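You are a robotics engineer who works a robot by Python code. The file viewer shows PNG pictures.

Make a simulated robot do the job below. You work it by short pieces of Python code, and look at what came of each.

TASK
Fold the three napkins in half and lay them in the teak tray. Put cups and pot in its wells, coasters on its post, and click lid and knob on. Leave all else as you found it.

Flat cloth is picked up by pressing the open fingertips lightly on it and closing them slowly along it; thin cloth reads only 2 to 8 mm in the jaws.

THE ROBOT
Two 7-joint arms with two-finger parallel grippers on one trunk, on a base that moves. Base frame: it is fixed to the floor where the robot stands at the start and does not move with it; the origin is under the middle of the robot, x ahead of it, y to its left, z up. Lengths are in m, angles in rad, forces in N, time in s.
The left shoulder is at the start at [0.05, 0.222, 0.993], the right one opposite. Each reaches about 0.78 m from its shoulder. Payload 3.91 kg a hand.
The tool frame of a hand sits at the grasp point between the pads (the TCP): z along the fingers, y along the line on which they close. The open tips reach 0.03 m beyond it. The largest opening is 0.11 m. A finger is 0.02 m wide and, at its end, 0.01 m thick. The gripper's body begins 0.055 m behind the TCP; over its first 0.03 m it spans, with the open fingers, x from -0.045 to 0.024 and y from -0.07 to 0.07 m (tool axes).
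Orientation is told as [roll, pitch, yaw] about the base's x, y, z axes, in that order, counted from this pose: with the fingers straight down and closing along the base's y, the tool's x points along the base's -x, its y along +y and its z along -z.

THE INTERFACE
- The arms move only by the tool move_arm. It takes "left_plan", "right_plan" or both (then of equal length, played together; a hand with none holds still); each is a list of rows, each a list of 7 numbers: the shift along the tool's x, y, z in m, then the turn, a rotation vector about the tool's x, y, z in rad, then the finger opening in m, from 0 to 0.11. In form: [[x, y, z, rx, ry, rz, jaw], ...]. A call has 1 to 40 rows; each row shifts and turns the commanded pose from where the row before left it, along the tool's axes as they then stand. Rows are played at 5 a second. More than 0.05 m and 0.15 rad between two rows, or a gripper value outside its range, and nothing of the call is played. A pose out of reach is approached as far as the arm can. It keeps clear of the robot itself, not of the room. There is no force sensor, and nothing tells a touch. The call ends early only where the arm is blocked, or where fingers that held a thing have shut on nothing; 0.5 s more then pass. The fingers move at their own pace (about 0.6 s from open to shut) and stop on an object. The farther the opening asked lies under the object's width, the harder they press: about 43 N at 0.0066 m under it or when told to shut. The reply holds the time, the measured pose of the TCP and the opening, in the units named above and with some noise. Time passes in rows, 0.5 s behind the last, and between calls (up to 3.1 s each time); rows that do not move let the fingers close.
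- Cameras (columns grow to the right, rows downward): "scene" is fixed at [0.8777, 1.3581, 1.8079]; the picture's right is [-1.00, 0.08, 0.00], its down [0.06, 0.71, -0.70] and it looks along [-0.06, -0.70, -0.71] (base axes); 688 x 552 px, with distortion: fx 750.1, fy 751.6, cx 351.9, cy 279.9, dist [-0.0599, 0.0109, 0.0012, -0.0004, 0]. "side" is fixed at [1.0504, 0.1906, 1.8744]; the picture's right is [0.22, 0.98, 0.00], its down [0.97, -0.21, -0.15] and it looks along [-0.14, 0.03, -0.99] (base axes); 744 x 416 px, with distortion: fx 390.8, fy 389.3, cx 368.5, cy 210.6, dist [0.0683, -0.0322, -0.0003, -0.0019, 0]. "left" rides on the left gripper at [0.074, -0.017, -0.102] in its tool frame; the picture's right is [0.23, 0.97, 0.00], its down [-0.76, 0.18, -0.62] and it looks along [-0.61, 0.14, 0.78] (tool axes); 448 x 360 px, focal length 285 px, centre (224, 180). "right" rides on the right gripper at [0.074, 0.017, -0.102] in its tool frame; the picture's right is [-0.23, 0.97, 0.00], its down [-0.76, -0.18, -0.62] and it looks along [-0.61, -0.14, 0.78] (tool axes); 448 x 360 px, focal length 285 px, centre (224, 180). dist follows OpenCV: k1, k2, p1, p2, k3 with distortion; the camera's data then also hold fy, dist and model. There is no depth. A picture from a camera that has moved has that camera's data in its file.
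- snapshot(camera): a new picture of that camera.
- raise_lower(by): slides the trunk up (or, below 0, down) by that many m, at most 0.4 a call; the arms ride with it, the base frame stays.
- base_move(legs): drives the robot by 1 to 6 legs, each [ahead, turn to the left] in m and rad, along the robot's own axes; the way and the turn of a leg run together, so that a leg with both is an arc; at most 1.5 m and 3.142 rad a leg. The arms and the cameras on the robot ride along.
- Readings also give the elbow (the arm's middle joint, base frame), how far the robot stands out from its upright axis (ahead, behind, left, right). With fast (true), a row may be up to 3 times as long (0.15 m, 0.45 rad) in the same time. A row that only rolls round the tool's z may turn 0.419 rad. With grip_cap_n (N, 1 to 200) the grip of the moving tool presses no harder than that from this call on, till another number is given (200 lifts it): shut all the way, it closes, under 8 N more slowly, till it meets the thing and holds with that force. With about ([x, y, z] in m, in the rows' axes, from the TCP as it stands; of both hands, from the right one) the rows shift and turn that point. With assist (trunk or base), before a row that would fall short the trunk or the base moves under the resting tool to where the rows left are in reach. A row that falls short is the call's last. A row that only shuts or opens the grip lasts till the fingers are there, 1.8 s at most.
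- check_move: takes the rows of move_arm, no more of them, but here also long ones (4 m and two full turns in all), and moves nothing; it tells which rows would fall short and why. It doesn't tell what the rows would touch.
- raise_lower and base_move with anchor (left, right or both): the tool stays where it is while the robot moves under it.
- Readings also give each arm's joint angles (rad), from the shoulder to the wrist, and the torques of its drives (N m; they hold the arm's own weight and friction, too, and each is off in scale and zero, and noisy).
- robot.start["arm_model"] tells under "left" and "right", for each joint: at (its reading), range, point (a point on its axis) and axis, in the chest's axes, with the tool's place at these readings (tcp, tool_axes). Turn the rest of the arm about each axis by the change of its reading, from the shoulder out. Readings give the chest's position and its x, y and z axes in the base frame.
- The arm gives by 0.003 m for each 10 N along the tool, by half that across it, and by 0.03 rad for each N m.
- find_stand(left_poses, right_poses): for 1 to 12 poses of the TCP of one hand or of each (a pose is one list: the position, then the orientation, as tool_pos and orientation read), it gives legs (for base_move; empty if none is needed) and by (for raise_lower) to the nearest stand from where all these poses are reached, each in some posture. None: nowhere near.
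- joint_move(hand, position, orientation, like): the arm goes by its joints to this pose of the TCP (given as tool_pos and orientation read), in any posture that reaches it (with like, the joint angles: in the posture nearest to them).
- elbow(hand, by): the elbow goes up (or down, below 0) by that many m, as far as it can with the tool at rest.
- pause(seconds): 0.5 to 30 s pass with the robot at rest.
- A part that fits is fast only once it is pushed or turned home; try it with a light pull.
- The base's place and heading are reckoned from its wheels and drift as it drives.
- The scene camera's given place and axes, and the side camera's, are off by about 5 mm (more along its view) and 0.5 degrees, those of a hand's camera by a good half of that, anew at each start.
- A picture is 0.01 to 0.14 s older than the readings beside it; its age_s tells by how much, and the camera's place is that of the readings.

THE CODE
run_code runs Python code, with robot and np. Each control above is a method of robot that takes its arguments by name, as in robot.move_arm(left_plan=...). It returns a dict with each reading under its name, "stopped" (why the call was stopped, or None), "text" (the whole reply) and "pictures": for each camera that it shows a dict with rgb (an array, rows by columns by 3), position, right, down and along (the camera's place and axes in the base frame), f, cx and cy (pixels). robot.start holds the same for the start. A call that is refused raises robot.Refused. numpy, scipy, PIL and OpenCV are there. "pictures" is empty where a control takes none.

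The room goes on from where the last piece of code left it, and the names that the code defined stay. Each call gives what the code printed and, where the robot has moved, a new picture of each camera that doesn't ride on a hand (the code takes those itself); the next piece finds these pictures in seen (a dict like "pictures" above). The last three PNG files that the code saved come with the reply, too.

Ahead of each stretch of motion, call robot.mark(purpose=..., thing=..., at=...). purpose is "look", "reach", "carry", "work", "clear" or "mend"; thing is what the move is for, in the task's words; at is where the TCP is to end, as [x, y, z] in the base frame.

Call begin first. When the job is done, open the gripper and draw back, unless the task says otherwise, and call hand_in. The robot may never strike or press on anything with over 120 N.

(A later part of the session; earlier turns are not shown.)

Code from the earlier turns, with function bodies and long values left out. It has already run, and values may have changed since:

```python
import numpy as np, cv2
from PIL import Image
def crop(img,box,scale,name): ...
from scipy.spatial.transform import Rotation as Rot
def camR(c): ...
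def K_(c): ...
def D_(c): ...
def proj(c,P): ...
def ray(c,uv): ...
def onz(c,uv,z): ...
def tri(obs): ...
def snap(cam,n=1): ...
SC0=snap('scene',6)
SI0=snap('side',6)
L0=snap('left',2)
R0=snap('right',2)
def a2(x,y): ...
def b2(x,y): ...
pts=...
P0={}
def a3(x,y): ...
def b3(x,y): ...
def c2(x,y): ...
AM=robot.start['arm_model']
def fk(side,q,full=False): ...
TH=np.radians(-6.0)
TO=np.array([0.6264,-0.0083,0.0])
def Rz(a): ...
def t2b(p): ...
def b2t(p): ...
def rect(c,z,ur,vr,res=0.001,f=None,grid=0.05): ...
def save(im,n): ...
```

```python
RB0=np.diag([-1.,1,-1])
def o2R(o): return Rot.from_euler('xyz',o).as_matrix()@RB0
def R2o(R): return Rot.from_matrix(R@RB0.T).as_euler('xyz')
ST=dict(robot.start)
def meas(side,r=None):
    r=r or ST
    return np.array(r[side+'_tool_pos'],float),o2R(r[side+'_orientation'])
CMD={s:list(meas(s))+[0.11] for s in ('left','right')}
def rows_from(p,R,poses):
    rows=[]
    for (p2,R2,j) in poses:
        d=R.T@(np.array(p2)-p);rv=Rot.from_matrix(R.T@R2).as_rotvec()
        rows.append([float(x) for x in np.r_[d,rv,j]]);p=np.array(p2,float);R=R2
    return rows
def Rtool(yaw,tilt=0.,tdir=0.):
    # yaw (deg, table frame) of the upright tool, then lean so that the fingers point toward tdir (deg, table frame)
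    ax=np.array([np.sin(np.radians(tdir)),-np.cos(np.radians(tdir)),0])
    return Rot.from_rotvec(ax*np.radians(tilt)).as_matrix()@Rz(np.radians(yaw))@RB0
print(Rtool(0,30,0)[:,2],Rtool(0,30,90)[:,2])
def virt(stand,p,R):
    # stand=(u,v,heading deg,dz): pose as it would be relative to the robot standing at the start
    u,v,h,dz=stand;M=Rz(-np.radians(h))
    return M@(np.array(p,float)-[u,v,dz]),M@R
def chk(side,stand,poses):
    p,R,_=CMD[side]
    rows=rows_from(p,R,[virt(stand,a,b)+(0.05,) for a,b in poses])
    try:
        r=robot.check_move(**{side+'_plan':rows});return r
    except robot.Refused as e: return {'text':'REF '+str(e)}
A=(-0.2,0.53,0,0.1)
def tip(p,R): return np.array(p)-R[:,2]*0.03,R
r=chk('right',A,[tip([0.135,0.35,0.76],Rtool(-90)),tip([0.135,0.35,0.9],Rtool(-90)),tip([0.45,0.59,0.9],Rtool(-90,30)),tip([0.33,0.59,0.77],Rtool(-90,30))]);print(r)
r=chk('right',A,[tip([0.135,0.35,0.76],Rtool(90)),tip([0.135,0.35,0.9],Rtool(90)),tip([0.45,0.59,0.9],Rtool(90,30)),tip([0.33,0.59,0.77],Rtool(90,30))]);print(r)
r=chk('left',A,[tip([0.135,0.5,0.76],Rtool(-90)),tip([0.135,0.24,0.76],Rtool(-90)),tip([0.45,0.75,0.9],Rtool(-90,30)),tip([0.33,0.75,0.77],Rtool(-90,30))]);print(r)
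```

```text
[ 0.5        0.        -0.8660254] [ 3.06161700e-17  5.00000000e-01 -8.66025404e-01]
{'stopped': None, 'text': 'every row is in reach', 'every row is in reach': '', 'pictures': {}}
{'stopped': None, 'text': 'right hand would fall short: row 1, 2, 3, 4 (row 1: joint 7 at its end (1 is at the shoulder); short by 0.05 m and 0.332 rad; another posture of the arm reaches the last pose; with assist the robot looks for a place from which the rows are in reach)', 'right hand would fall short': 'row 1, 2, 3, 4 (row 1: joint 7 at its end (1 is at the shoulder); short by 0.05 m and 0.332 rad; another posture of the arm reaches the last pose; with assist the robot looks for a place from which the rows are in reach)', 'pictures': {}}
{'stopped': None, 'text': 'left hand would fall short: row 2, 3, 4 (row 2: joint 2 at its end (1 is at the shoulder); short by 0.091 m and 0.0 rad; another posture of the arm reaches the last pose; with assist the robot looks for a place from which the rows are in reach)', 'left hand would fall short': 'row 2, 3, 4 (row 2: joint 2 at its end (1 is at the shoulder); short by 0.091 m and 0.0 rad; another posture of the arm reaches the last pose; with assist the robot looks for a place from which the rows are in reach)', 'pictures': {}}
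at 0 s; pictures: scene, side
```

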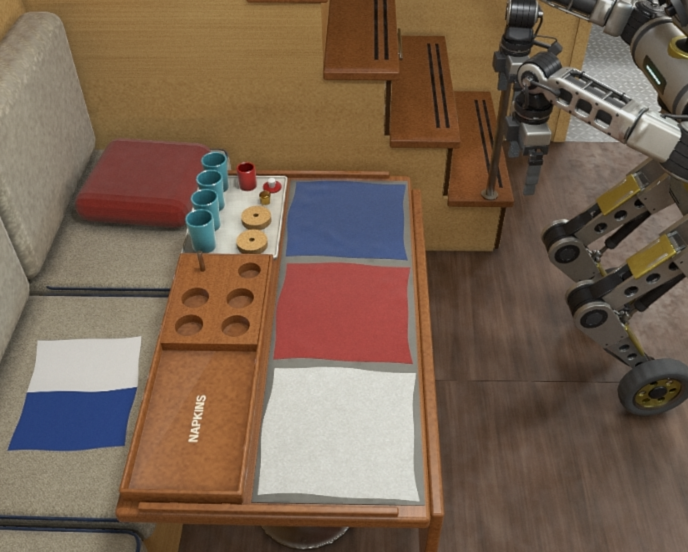

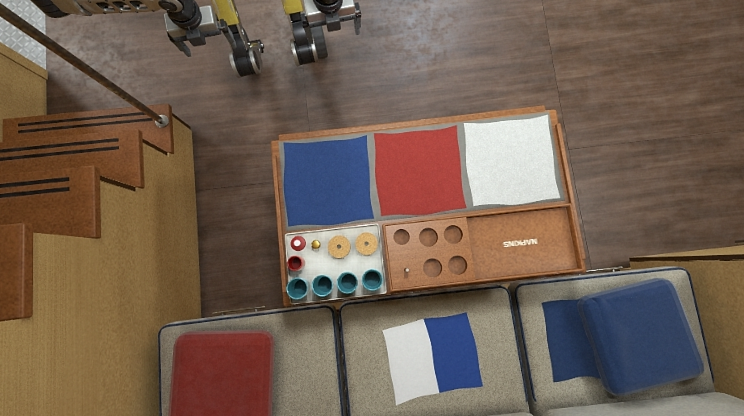

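```python
def chk2(stand,LP,RP):
    pl={}
    for side,poses in (('left',LP),('right',RP)):
        p,R,_=CMD[side]
        pl[side+'_plan']=rows_from(p,R,[virt(stand,a,b)+(0.05,) for a,b in poses])
    try: return robot.check_move(**pl)['text']
    except robot.Refused as e: return 'REF '+str(e)
def two(vc,u,z,tilt=0,h=0.08):
    return tip([u,vc+h,z],Rtool(-90,tilt)),tip([u,vc-h,z],Rtool(-90,tilt))
def test(stand,seq):
    return chk2(stand,[a for a,b in seq],[b for a,b in seq])
for st in [(-0.2,0.53,0,0.1),(-0.23,0.53,0,0.1),(-0.23,0.58,0,0.1),(-0.25,0.58,0,0.05),(-0.23,0.5,10,0.1)]:
    print(st,'red',test(st,[two(0.424,0.138,0.76),two(0.424,0.138,0.9),two(0.675,0.45,0.9,30),two(0.675,0.33,0.77,30)])[:300])
    print(st,'white',test(st,[two(0.69,0.138,0.76),two(0.69,0.138,0.9),two(0.675,0.46,0.92,30),two(0.675,0.33,0.77,30)])[:300])
for st in [(-0.23,0.53,-20,0.1),(-0.26,0.55,-30,0.1),(-0.26,0.55,-40,0.1),(-0.26,0.45,-20,0.1),(-0.26,0.5,-25,0.1),(-0.23,0.4,0,0.1)]:
    print(st,'blue',test(st,[two(0.155,0.138,0.85),two(0.155,0.138,0.76),two(0.155,0.138,0.92)])[:300])
```

```text
(-0.2, 0.53, 0, 0.1) red every row is in reach
(-0.2, 0.53, 0, 0.1) white every row is in reach
(-0.23, 0.53, 0, 0.1) red right hand would fall short: row 3 (row 3: joint 2 at its end (1 is at the shoulder); short by 0.009 m and 0.017 rad; another posture of the arm reaches the last pose; with assist the robot looks for a place from which the rows are in reach)
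(-0.23, 0.53, 0, 0.1) white right hand would fall short: row 3 (row 3: joint 2 at its end (1 is at the shoulder); short by 0.026 m and 0.035 rad; another posture of the arm reaches the last pose; with assist the robot looks for a place from which the rows are in reach)
(-0.23, 0.58, 0, 0.1) red every row is in reach
(-0.23, 0.58, 0, 0.1) white every row is in reach
(-0.25, 0.58, 0, 0.05) red right hand would fall short: row 3 (row 3: the arm is stretched; short by 0.006 m and 0.0 rad; another posture of the arm reaches the last pose; with assist the robot looks for a place from which the rows are in reach)
(-0.25, 0.58, 0, 0.05) white right hand would fall short: row 3 (row 3: the arm is stretched; short by 0.025 m and 0.035 rad; another posture of the arm reaches the last pose; with assist the robot looks for a place from which the rows are in reach)
(-0.23, 0.5, 10, 0.1) red every row is in reach
(-0.23, 0.5, 10, 0.1) white every row is in reach
(-0.23, 0.53, -20, 0.1) blue every row is in reach
(-0.26, 0.55, -30, 0.1) blue every row is in reach
(-0.26, 0.55, -40, 0.1) blue every row is in reach
(-0.26, 0.45, -20, 0.1) blue every row is in reach
(-0.26, 0.5, -25, 0.1) blue every row is in reach
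(-0.23, 0.4, 0, 0.1) blue every row is in reach
at 0 s; pictures: scene, side
```

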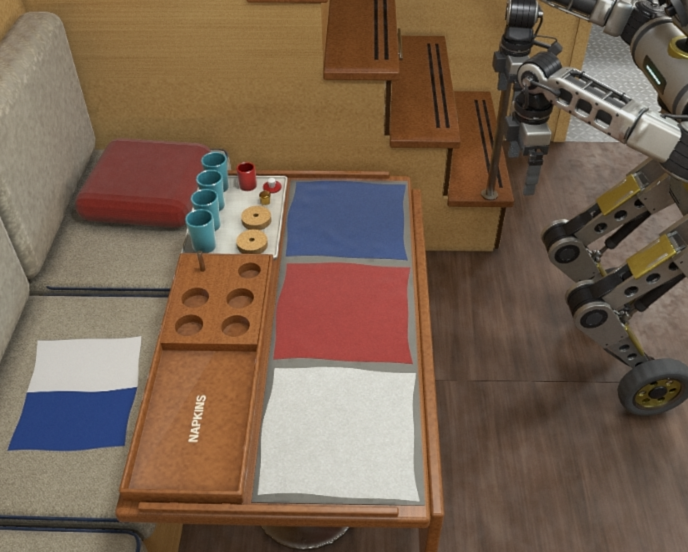

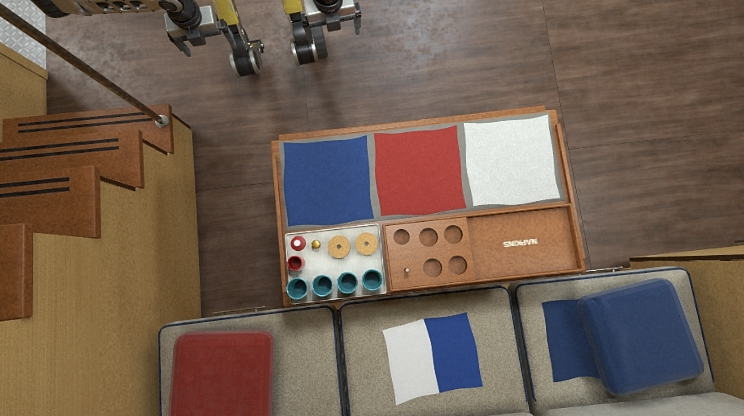

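```python
def sync(r,sides=('left','right')):
    global ST
    ST=r
    for s in sides:
        p,R=meas(s,r);CMD[s][0]=p;CMD[s][1]=R
robot.mark(purpose='reach',thing='napkins',at=[0.45,0.228,1.05])
r=robot.raise_lower(by=0.11);sync(r);print(r['text'])
SC1=snap('scene',3);SI1=snap('side',3)
crop(SC1['rgb'],(400,0,688,440),3,'a.png')
crop(SI1['rgb'],(100,0,420,160),4,'b.png')
```

```text
time: 1.9
left_tool_pos: [0.45, 0.2278, 1.0584]
left_orientation: [0.0, 0.003, 0.0]
left_gripper_width: 0.11
left_joint angles: [2.1, 0.806, -1.815, 1.651, 1.943, -1.689, 0.82]
left_joint torques: [10.91, -3.62, 6.0, -2.62, 0.05, -0.12, 0.08]
left_elbow: [0.242, 0.424, 1.208]
right_tool_pos: [0.3914, -0.0986, 1.0123]
right_orientation: [0.0, 0.0, -0.002]
right_gripper_width: 0.11
right_joint angles: [1.789, 0.585, -1.487, 1.885, -1.332, 1.705, -1.817]
right_joint torques: [12.36, 0.07, 4.91, -1.87, 0.13, 0.27, -0.08]
right_elbow: [0.303, -0.37, 1.159]
trunk travel left (down, up): [-0.345, 0.138]
robot x, y, heading: [-0.0027, -0.0002, -0.002]
stands out: [0.5, 0.29, 0.49, 0.43]
chest position: [0.0001, -0.0, 1.101]
chest axes: [[1.0, 0.0, -0.0001], [0.0, 1.0, 0.0], [0.0001, 0.0, 1.0]]
at 2 s; pictures: scene, side, a.png, b.png
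```

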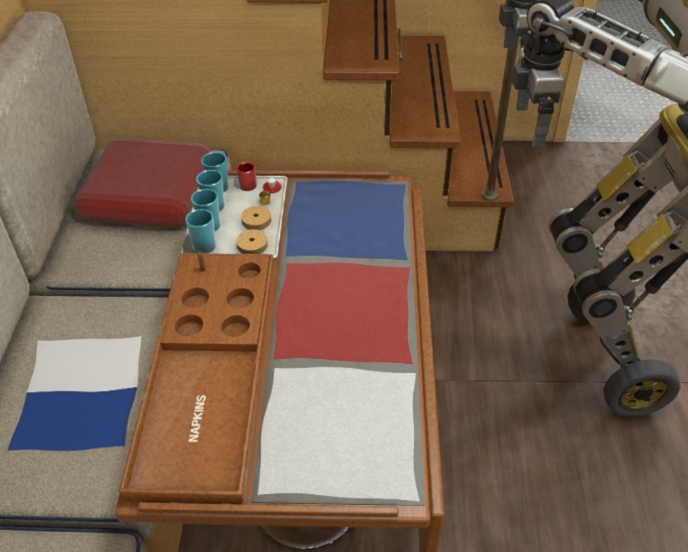

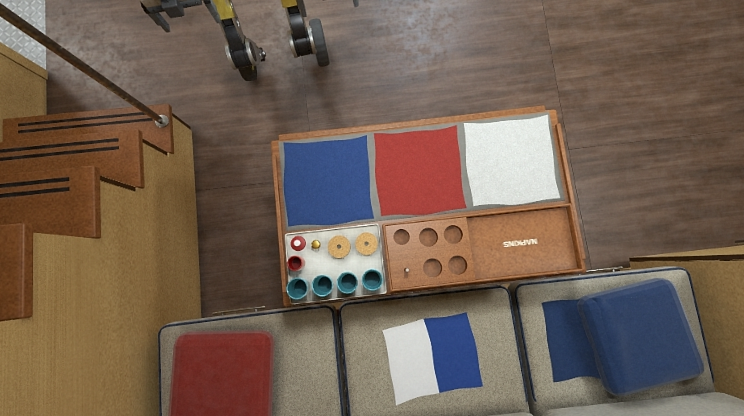

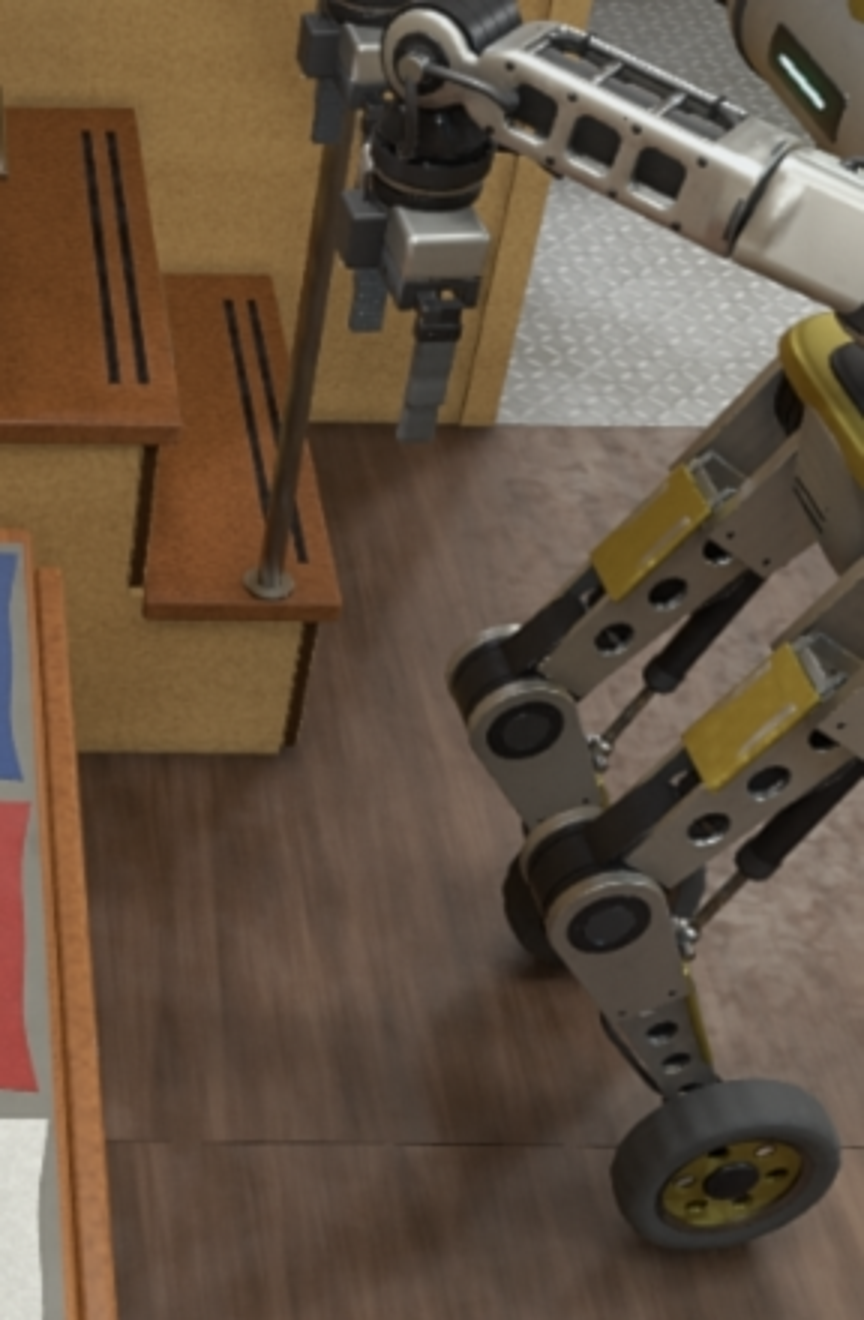

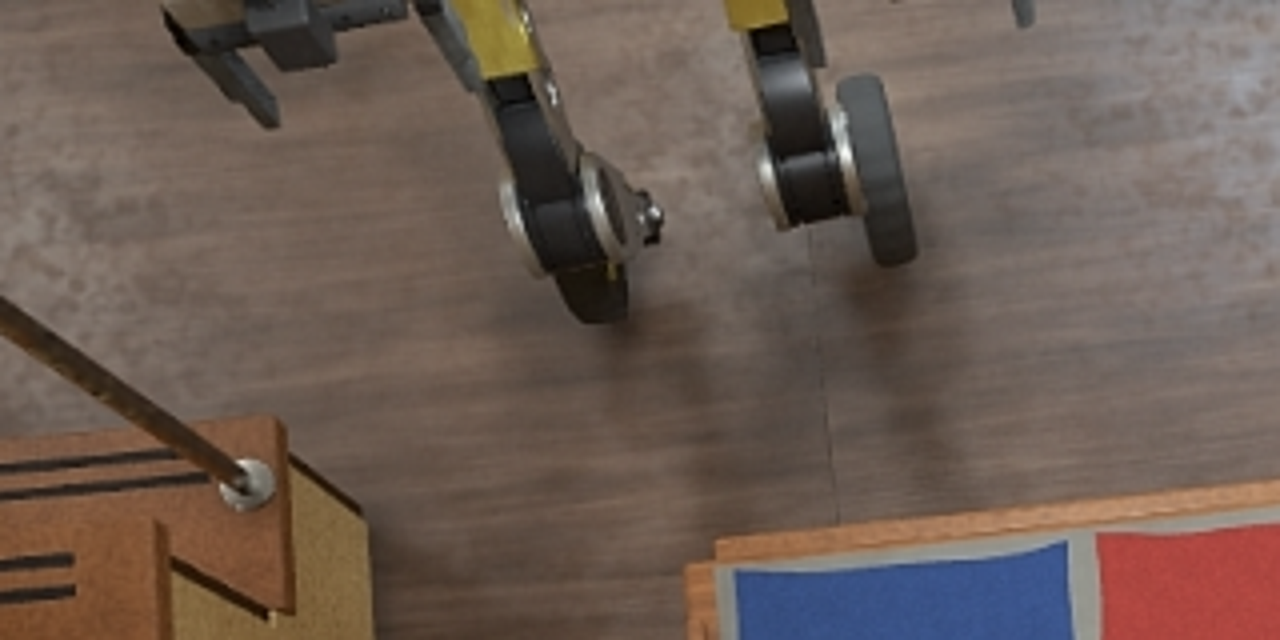

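```python
print('R knee inner hub',tri([(SC1,a3(521,729)),(SI1,b3(608,212))]))
print('L knee outer hub',tri([(SC1,a3(608,923)),(SI1,b3(850,162))]))
for z in (0.44,0.46,0.48):
    print(z,onz(SI1,[b3(790,229),b3(860,213),b3(535,277),b3(620,258)],z).round(3).tolist())
print(onz(SI1,[b3(895,266),b3(600,323)],0.12).round(3))
d=ray(SC1,a3(733,1181))[0];p=SC1['position']
for y in (0.17,0.18,0.19): print('wheel',p+d*(y-p[1])/d[1])
L1=snap('left',2);R1=snap('right',2)
Image.fromarray(np.hstack([L1['rgb'][::-1,::-1],R1['rgb'][::-1,::-1]])).resize((1792,720),Image.BICUBIC).save('c.png')
```

```text
R knee inner hub (array([ 0.15956877, -0.0657904 ,  0.46494742]), [array([ 2. , -1.2]), array([0.7, 1.7])])
L knee outer hub (array([0.15544817, 0.1688081 , 0.46323759]), [array([ 2.2, -1.2]), array([0.6, 1.7])])
0.44 [[0.189, 0.097, 0.44], [0.187, 0.167, 0.44], [0.188, -0.152, 0.44], [0.185, -0.069, 0.44]]
0.46 [[0.201, 0.098, 0.46], [0.199, 0.167, 0.46], [0.2, -0.147, 0.46], [0.197, -0.065, 0.46]]
0.48 [[0.213, 0.099, 0.48], [0.211, 0.167, 0.48], [0.212, -0.142, 0.48], [0.209, -0.062, 0.48]]
[[ 0.069  0.188  0.12 ]
 [ 0.067 -0.165  0.12 ]]
wheel [-0.05584593  0.17        0.080843  ]
wheel [-0.04798846  0.18        0.0953793 ]
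wheel [-0.04013099  0.19        0.10991559]
at 2 s; pictures: c.png
```

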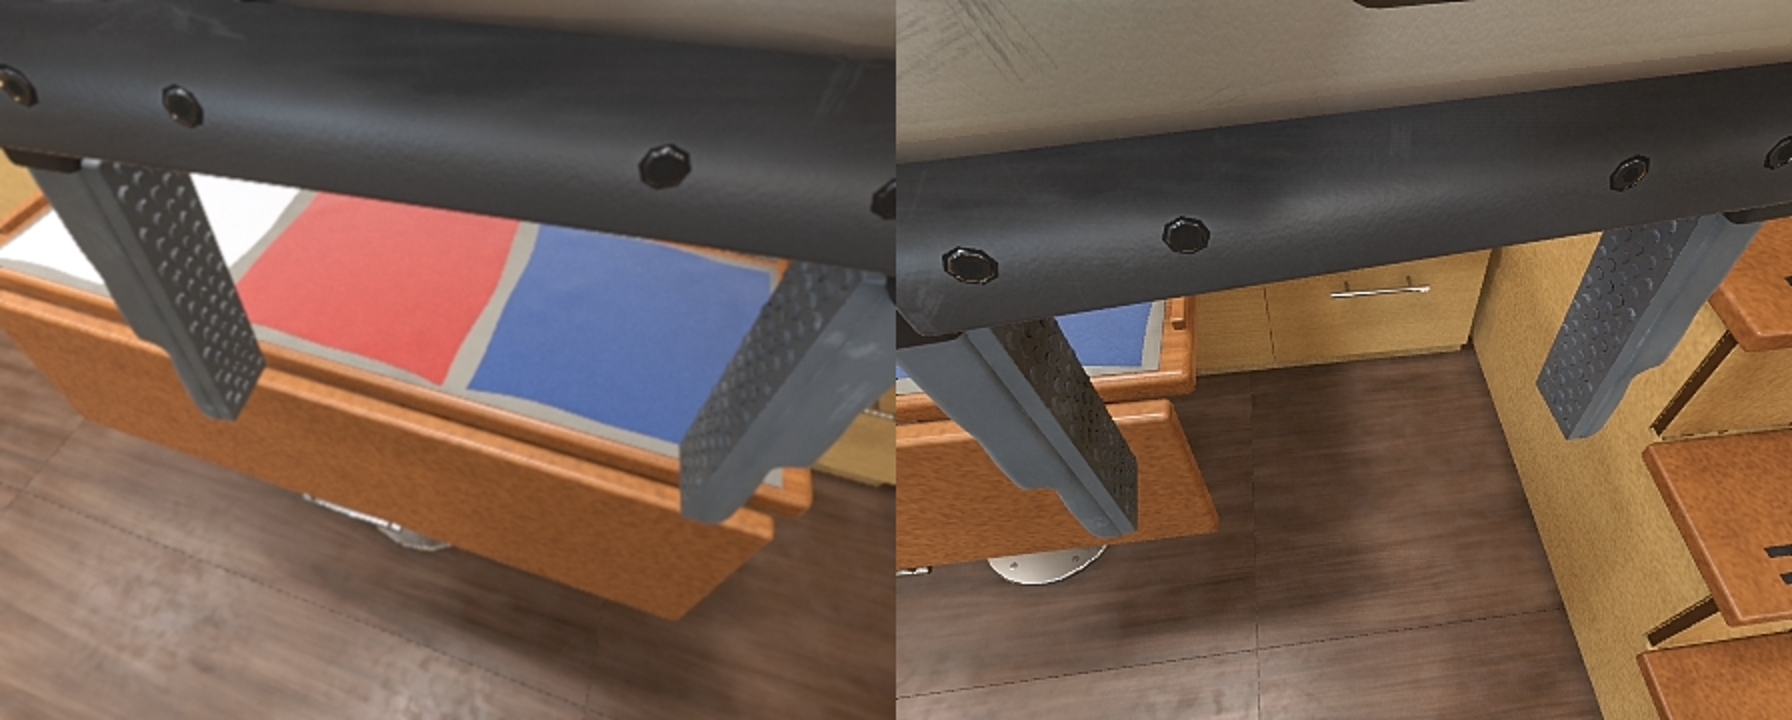

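```python
robot.mark(purpose='reach',thing='white napkin',at=t2b([0.135,0.69,1.03]).tolist())
a=np.radians(76)
r=robot.base_move(legs=[[0.15*a,a]]);sync(r);print(r['text'])
L2=snap('left',1);R2=snap('right',1)
Image.fromarray(np.hstack([L2['rgb'][::-1,::-1],R2['rgb'][::-1,::-1]])).resize((1792,720),Image.BICUBIC).save('c.png')
```

```text
time: 5.7
left_tool_pos: [0.0429, 0.6073, 1.0595]
left_orientation: [0.0, 0.002, 1.306]
left_gripper_width: 0.11
left_joint angles: [2.1, 0.806, -1.813, 1.649, 1.943, -1.691, 0.82]
left_joint torques: [10.49, -3.14, 5.23, -2.21, -0.02, -0.03, 0.05]
left_elbow: [-0.201, 0.459, 1.208]
right_tool_pos: [0.3423, 0.4654, 1.0132]
right_orientation: [0.0, 0.0, 1.306]
right_gripper_width: 0.11
right_joint angles: [1.791, 0.583, -1.487, 1.883, -1.332, 1.707, -1.817]
right_joint torques: [11.89, 0.79, 4.69, -1.32, -0.03, 0.1, -0.07]
right_elbow: [0.581, 0.309, 1.159]
trunk travel left (down, up): [-0.343, 0.139]
robot x, y, heading: [0.1436, 0.113, 1.308]
stands out: [0.5, 0.29, 0.49, 0.43]
chest position: [0.1449, 0.1135, 1.101]
chest axes: [[0.2621, 0.965, 0.0003], [-0.965, 0.2621, 0.0002], [0.0001, -0.0003, 1.0]]
at 6 s; pictures: scene, side, c.png
```

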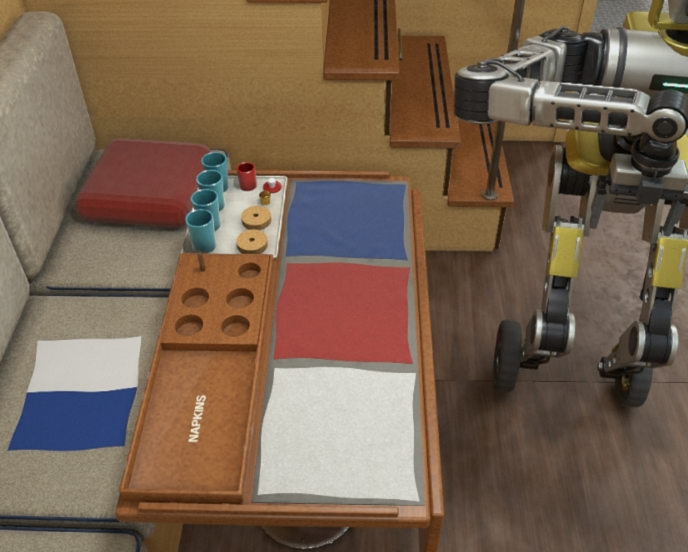

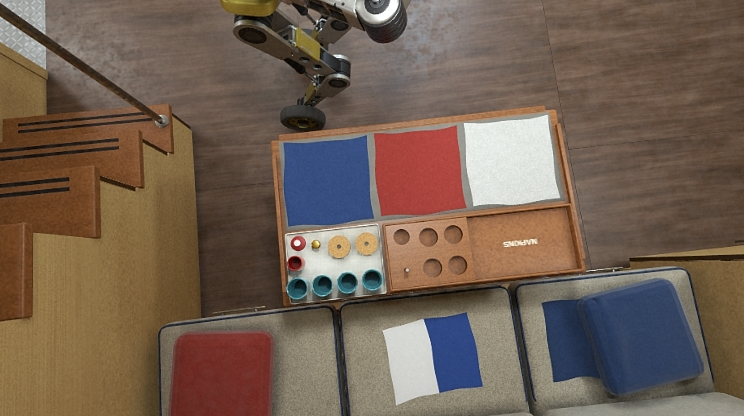

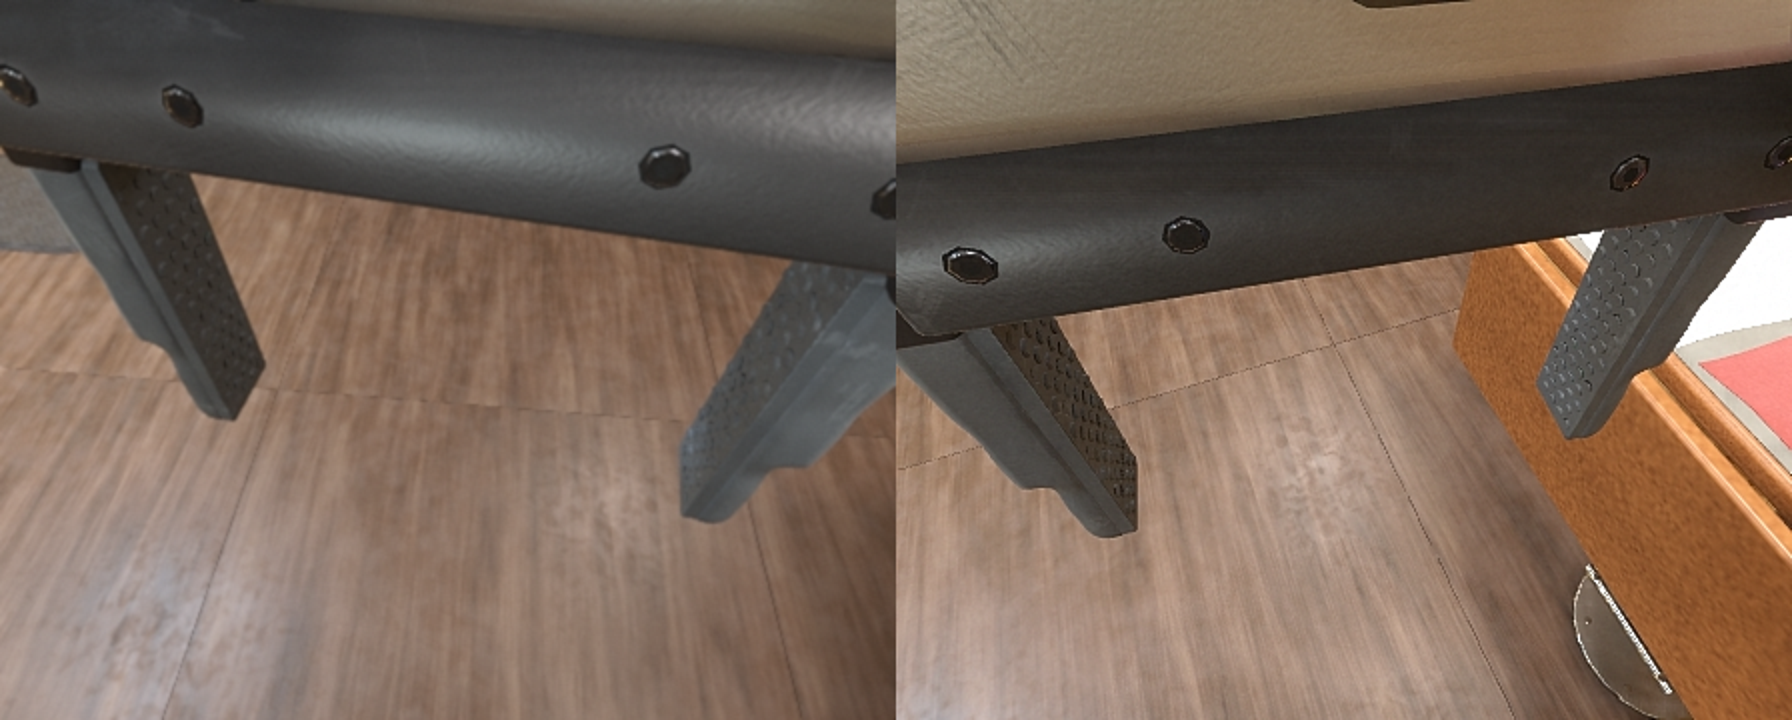

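```python
def bpose(r=None):
    r=r or ST
    x,y,h=r['robot x, y, heading'];p=b2t([x,y,0]);return p[0],p[1],h-TH
u,v,h=bpose();print(u,v,np.degrees(h))
M=np.array([[np.cos(h),np.sin(h)],[np.sin(h),1-np.cos(h)]])
d,rr=np.linalg.solve(M,[-0.325-u,0.605-v]);print(d,rr)
r=robot.base_move(legs=[[float(d),0],[float(rr*h),float(-h)]]);sync(r);print(r['text']);print(bpose())
L3=snap('left',3);R3=snap('right',3);SC3=snap('scene',3);SI3=snap('side',3);ST3=r
Image.fromarray(np.hstack([L3['rgb'][::-1,::-1],R3['rgb'][::-1,::-1]])).resize((1792,720),Image.BICUBIC).save('c.png')
```

```text
-0.4928344736781686 0.07016916384254845 80.94287960311168
0.459004419426507 0.09678516065981277
time: 12.0
left_tool_pos: [0.8348, 0.7995, 1.0591]
left_orientation: [0.0, 0.002, -0.099]
left_gripper_width: 0.11
left_joint angles: [2.1, 0.806, -1.812, 1.649, 1.943, -1.693, 0.819]
left_joint torques: [11.08, -2.41, 5.8, -1.83, -0.03, 0.0, 0.0]
left_elbow: [0.647, 1.014, 1.208]
right_tool_pos: [0.7442, 0.4805, 1.0129]
right_orientation: [0.0, 0.0, -0.098]
right_gripper_width: 0.11
right_joint angles: [1.789, 0.583, -1.485, 1.885, -1.332, 1.707, -1.817]
right_joint torques: [11.55, 0.13, 4.24, -2.18, -0.05, 0.13, -0.06]
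right_elbow: [0.63, 0.219, 1.159]
trunk travel left (down, up): [-0.343, 0.139]
robot x, y, heading: [0.3638, 0.6135, -0.098]
stands out: [0.5, 0.29, 0.49, 0.43]
chest position: [0.3647, 0.6163, 1.101]
chest axes: [[0.9952, -0.0977, 0.0001], [0.0977, 0.9952, -0.0001], [-0.0001, 0.0001, 1.0]]
(np.float64(-0.3261572481835354), np.float64(0.5909445400859065), np.float64(0.006719755119659776))
at 12 s; pictures: scene, side, c.png
```

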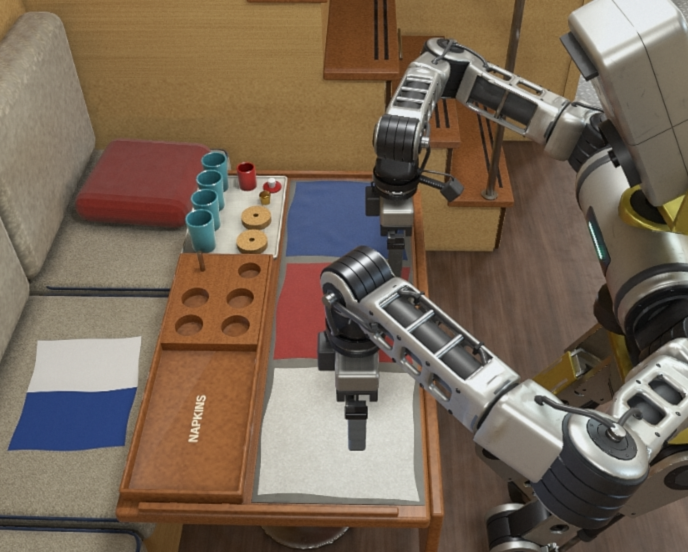

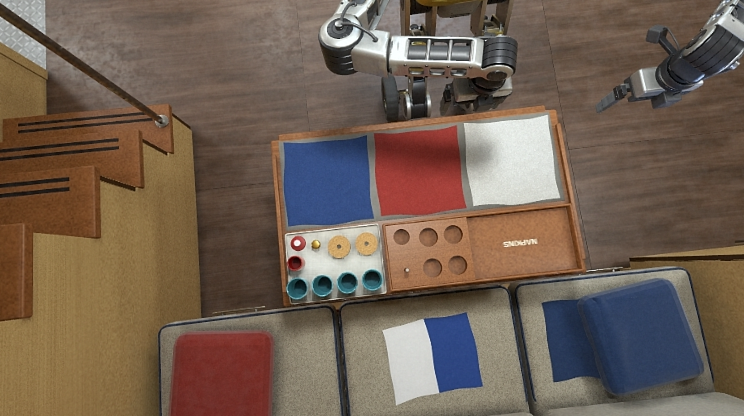

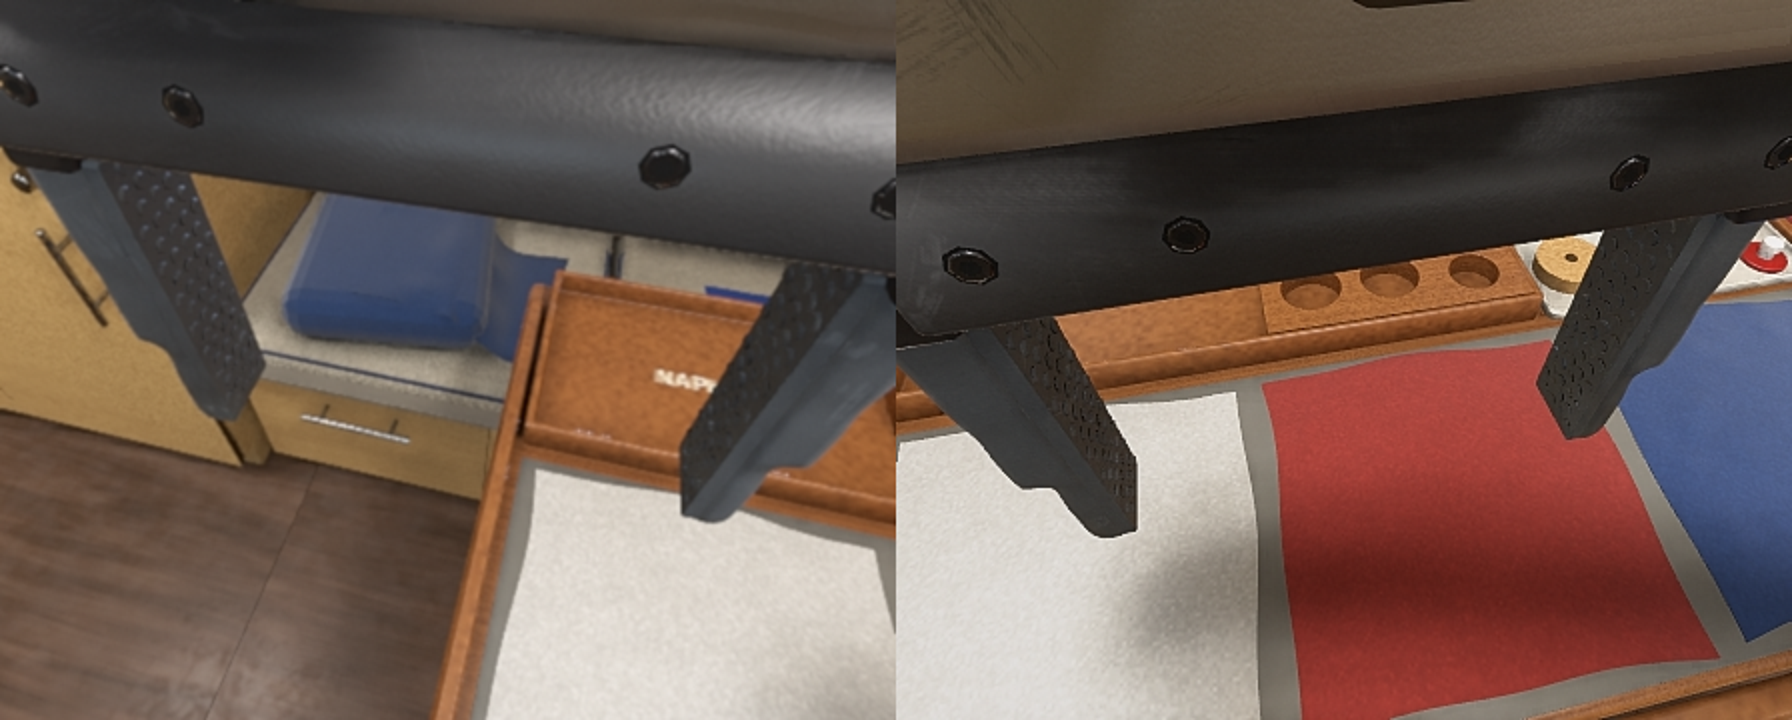

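```python
def cL(x,y): return (447-((x+.5)/2-.5),359-((y+.5)/2-.5))
def cR(x,y): return cL(x-896,y)
o3={'wh far L':(L3,cL(536,469)),'wh far R':(L3,cL(874,548))}
o3b={'wh far R':(R3,cR(1236,392)),'red far L':(R3,cR(1262,384)),'red near R':(R3,cR(1720,657)),'blue near L':(R3,cR(1747,641)),'w2':(R3,cR(1311,291)),'w1':(R3,cR(1389,279)),'wellpot':(R3,cR(1474,270)),'coaster2':(R3,cR(1571,257))}
for o in (o3,o3b):
    for k,(c,uv) in o.items():
        print(k,b2t(onz(c,[uv],P0[k][2])[0]).round(4),b2t(P0[k]).round(4))
print(b2t(tri([o3['wh far R'],o3b['wh far R']])[0]))
crop(SI3['rgb'],(360,40,560,160),6,'b.png')
crop(SC3['rgb'],(400,400,688,552),4,'a.png')
```

```text
wh far L [0.2705 0.7874 0.7591] [0.2621 0.811  0.7591]
wh far R [0.2646 0.5437 0.7581] [0.2587 0.5632 0.7581]
wh far R [0.2591 0.5387 0.7581] [0.2587 0.5632 0.7581]
red far L [0.2628 0.5181 0.7573] [0.262  0.5429 0.7573]
red near R [0.0136 0.2922 0.7605] [0.0105 0.3039 0.7605]
blue near L [0.0174 0.2717 0.7601] [0.0147 0.282  0.7601]
w2 [0.3279 0.4655 0.7843] [0.335  0.4878 0.7843]
w1 [0.3273 0.3989 0.7842] [0.3355 0.4185 0.7842]
wellpot [0.3226 0.3247 0.7834] [0.3266 0.3439 0.7834]
coaster2 [0.3276 0.2291 0.775 ] [0.3338 0.2446 0.775 ]
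[0.26747828 0.53896385 0.74937295]
at 12 s; pictures: b.png, a.png
```

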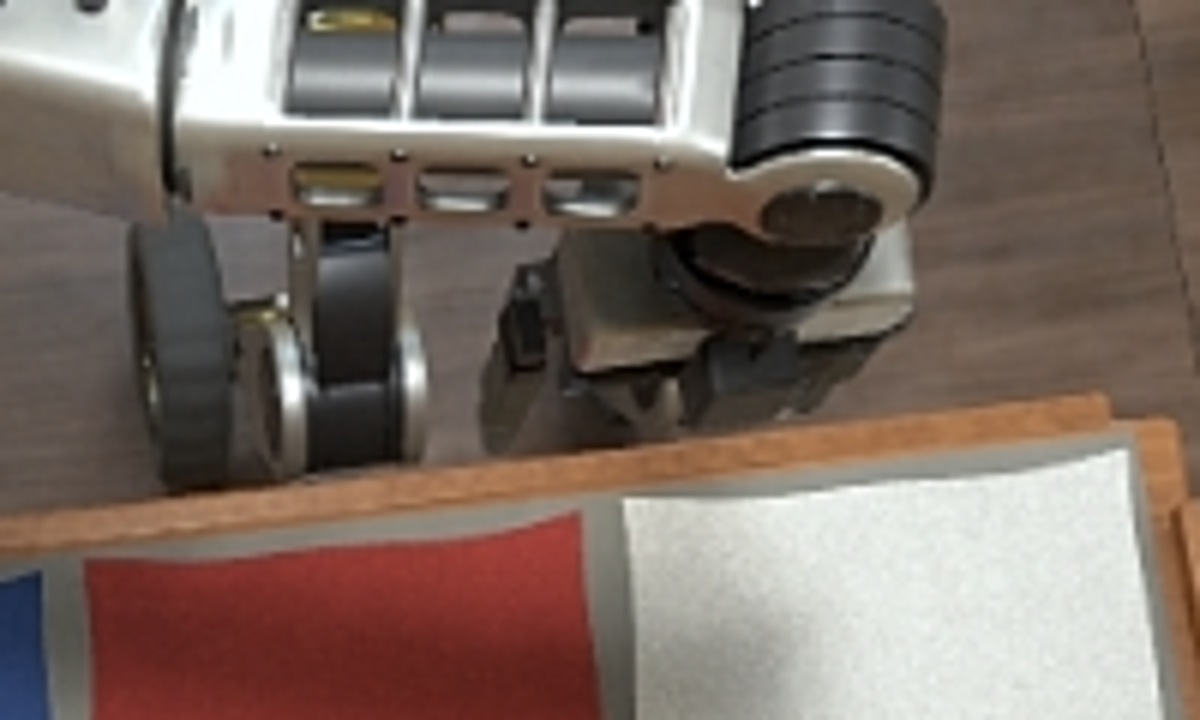

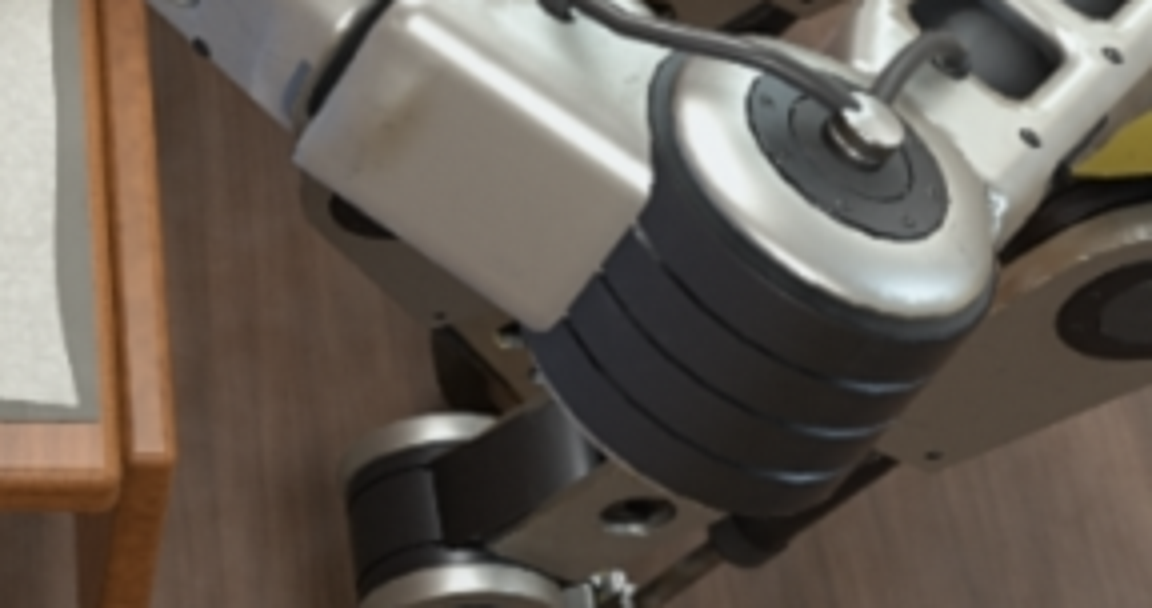

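```python
# world = start frame. OBS: (camname, cam record, stand id, feature, pixel, sigma)
OBS=[]
for k,(u_,v_) in pts.items():
    if k in ('tray near L','tray far L','tray near R','tray far R','table near R','table near L','leaf R','leaf L','block near L','knob','lidknob','posttop'): continue
    OBS.append(('scene',SC0,None,k,np.array(u_),0.5));OBS.append(('side',SI0,None,k,np.array(v_),0.4))
for k,(c,uv) in o3.items(): OBS.append(('left',c,3,k,np.array(uv),0.8))
for k,(c,uv) in o3b.items(): OBS.append(('right',c,3,k,np.array(uv),0.8))
# start views
OBS+= [('left',L0,0,'blue near L',np.array(c2(426,416)),0.8),('left',L0,0,'red near R',np.array(c2(456,420)),0.8),
       ('left',L1,0,'blue near L',np.array(cL(468,388)),0.8),('left',L1,0,'red near R',np.array(cL(442,385)),0.8),
       ('right',R1,0,'blue near R',np.array(cR(1143,366)),0.8),
       ('right',R2,2,'red near L',np.array(cR(1697,363)),0.8)]
FT={'right':[((-0.01,0.055,0.03),cR(1136,457)),((0.01,0.055,0.03),cR(1137,529)),((-0.01,-0.055,0.03),cR(1537,384)),((0.01,-0.055,0.03),cR(1568,437))],
    'left':[((-0.01,0.055,0.03),cL(265,364)),((0.01,0.055,0.03),cL(235,418)),((-0.01,-0.055,0.03),cL(680,443)),((0.01,-0.055,0.03),cL(682,514))]}
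# nominal mounts from readings
MOUNT={}
for s,c in (('left',L3),('right',R3)):
    p,R=meas(s,ST3);MOUNT[s]=(R.T@(c['position']-p),camR(c)@R);print(s,MOUNT[s][0].round(4),MOUNT[s][1].round(3))
    cc=dict(c,position=MOUNT[s][0],right=MOUNT[s][1][0],down=MOUNT[s][1][1],along=MOUNT[s][1][2])
    for P,uv in FT[s]: print(P,proj(cc,P).round(1),np.round(uv,1))
def fingercrop(c,n):
    crop(c['rgb'],(60,60,380,200),5,n)
fingercrop(R2,'a.png');fingercrop(L2,'b.png')
```

```text
left [ 0.0722 -0.0179 -0.1022] [[ 0.226  0.974 -0.   ]
 [-0.762  0.176 -0.623]
 [-0.607  0.141  0.782]]
(-0.01, 0.055, 0.03) [[315.3 167.9]] [314.8 177.2]
(0.01, 0.055, 0.03) [[331.1 138.3]] [329.8 150.2]
(-0.01, -0.055, 0.03) [[118.8 129.4]] [107.2 137.8]
(0.01, -0.055, 0.03) [[118.8  93. ]] [106.2 102.2]
right [ 0.072   0.017  -0.1037] [[-0.229  0.973 -0.   ]
 [-0.761 -0.179 -0.624]
 [-0.607 -0.143  0.782]]
(-0.01, 0.055, 0.03) [[330.5 126.8]] [327.2 130.8]
(0.01, 0.055, 0.03) [[330.4  90.4]] [326.8  94.8]
(-0.01, -0.055, 0.03) [[135.1 166. ]] [126.8 167.2]
(0.01, -0.055, 0.03) [[119.5 136.5]] [111.2 140.8]
at 12 s; pictures: a.png, b.png
```

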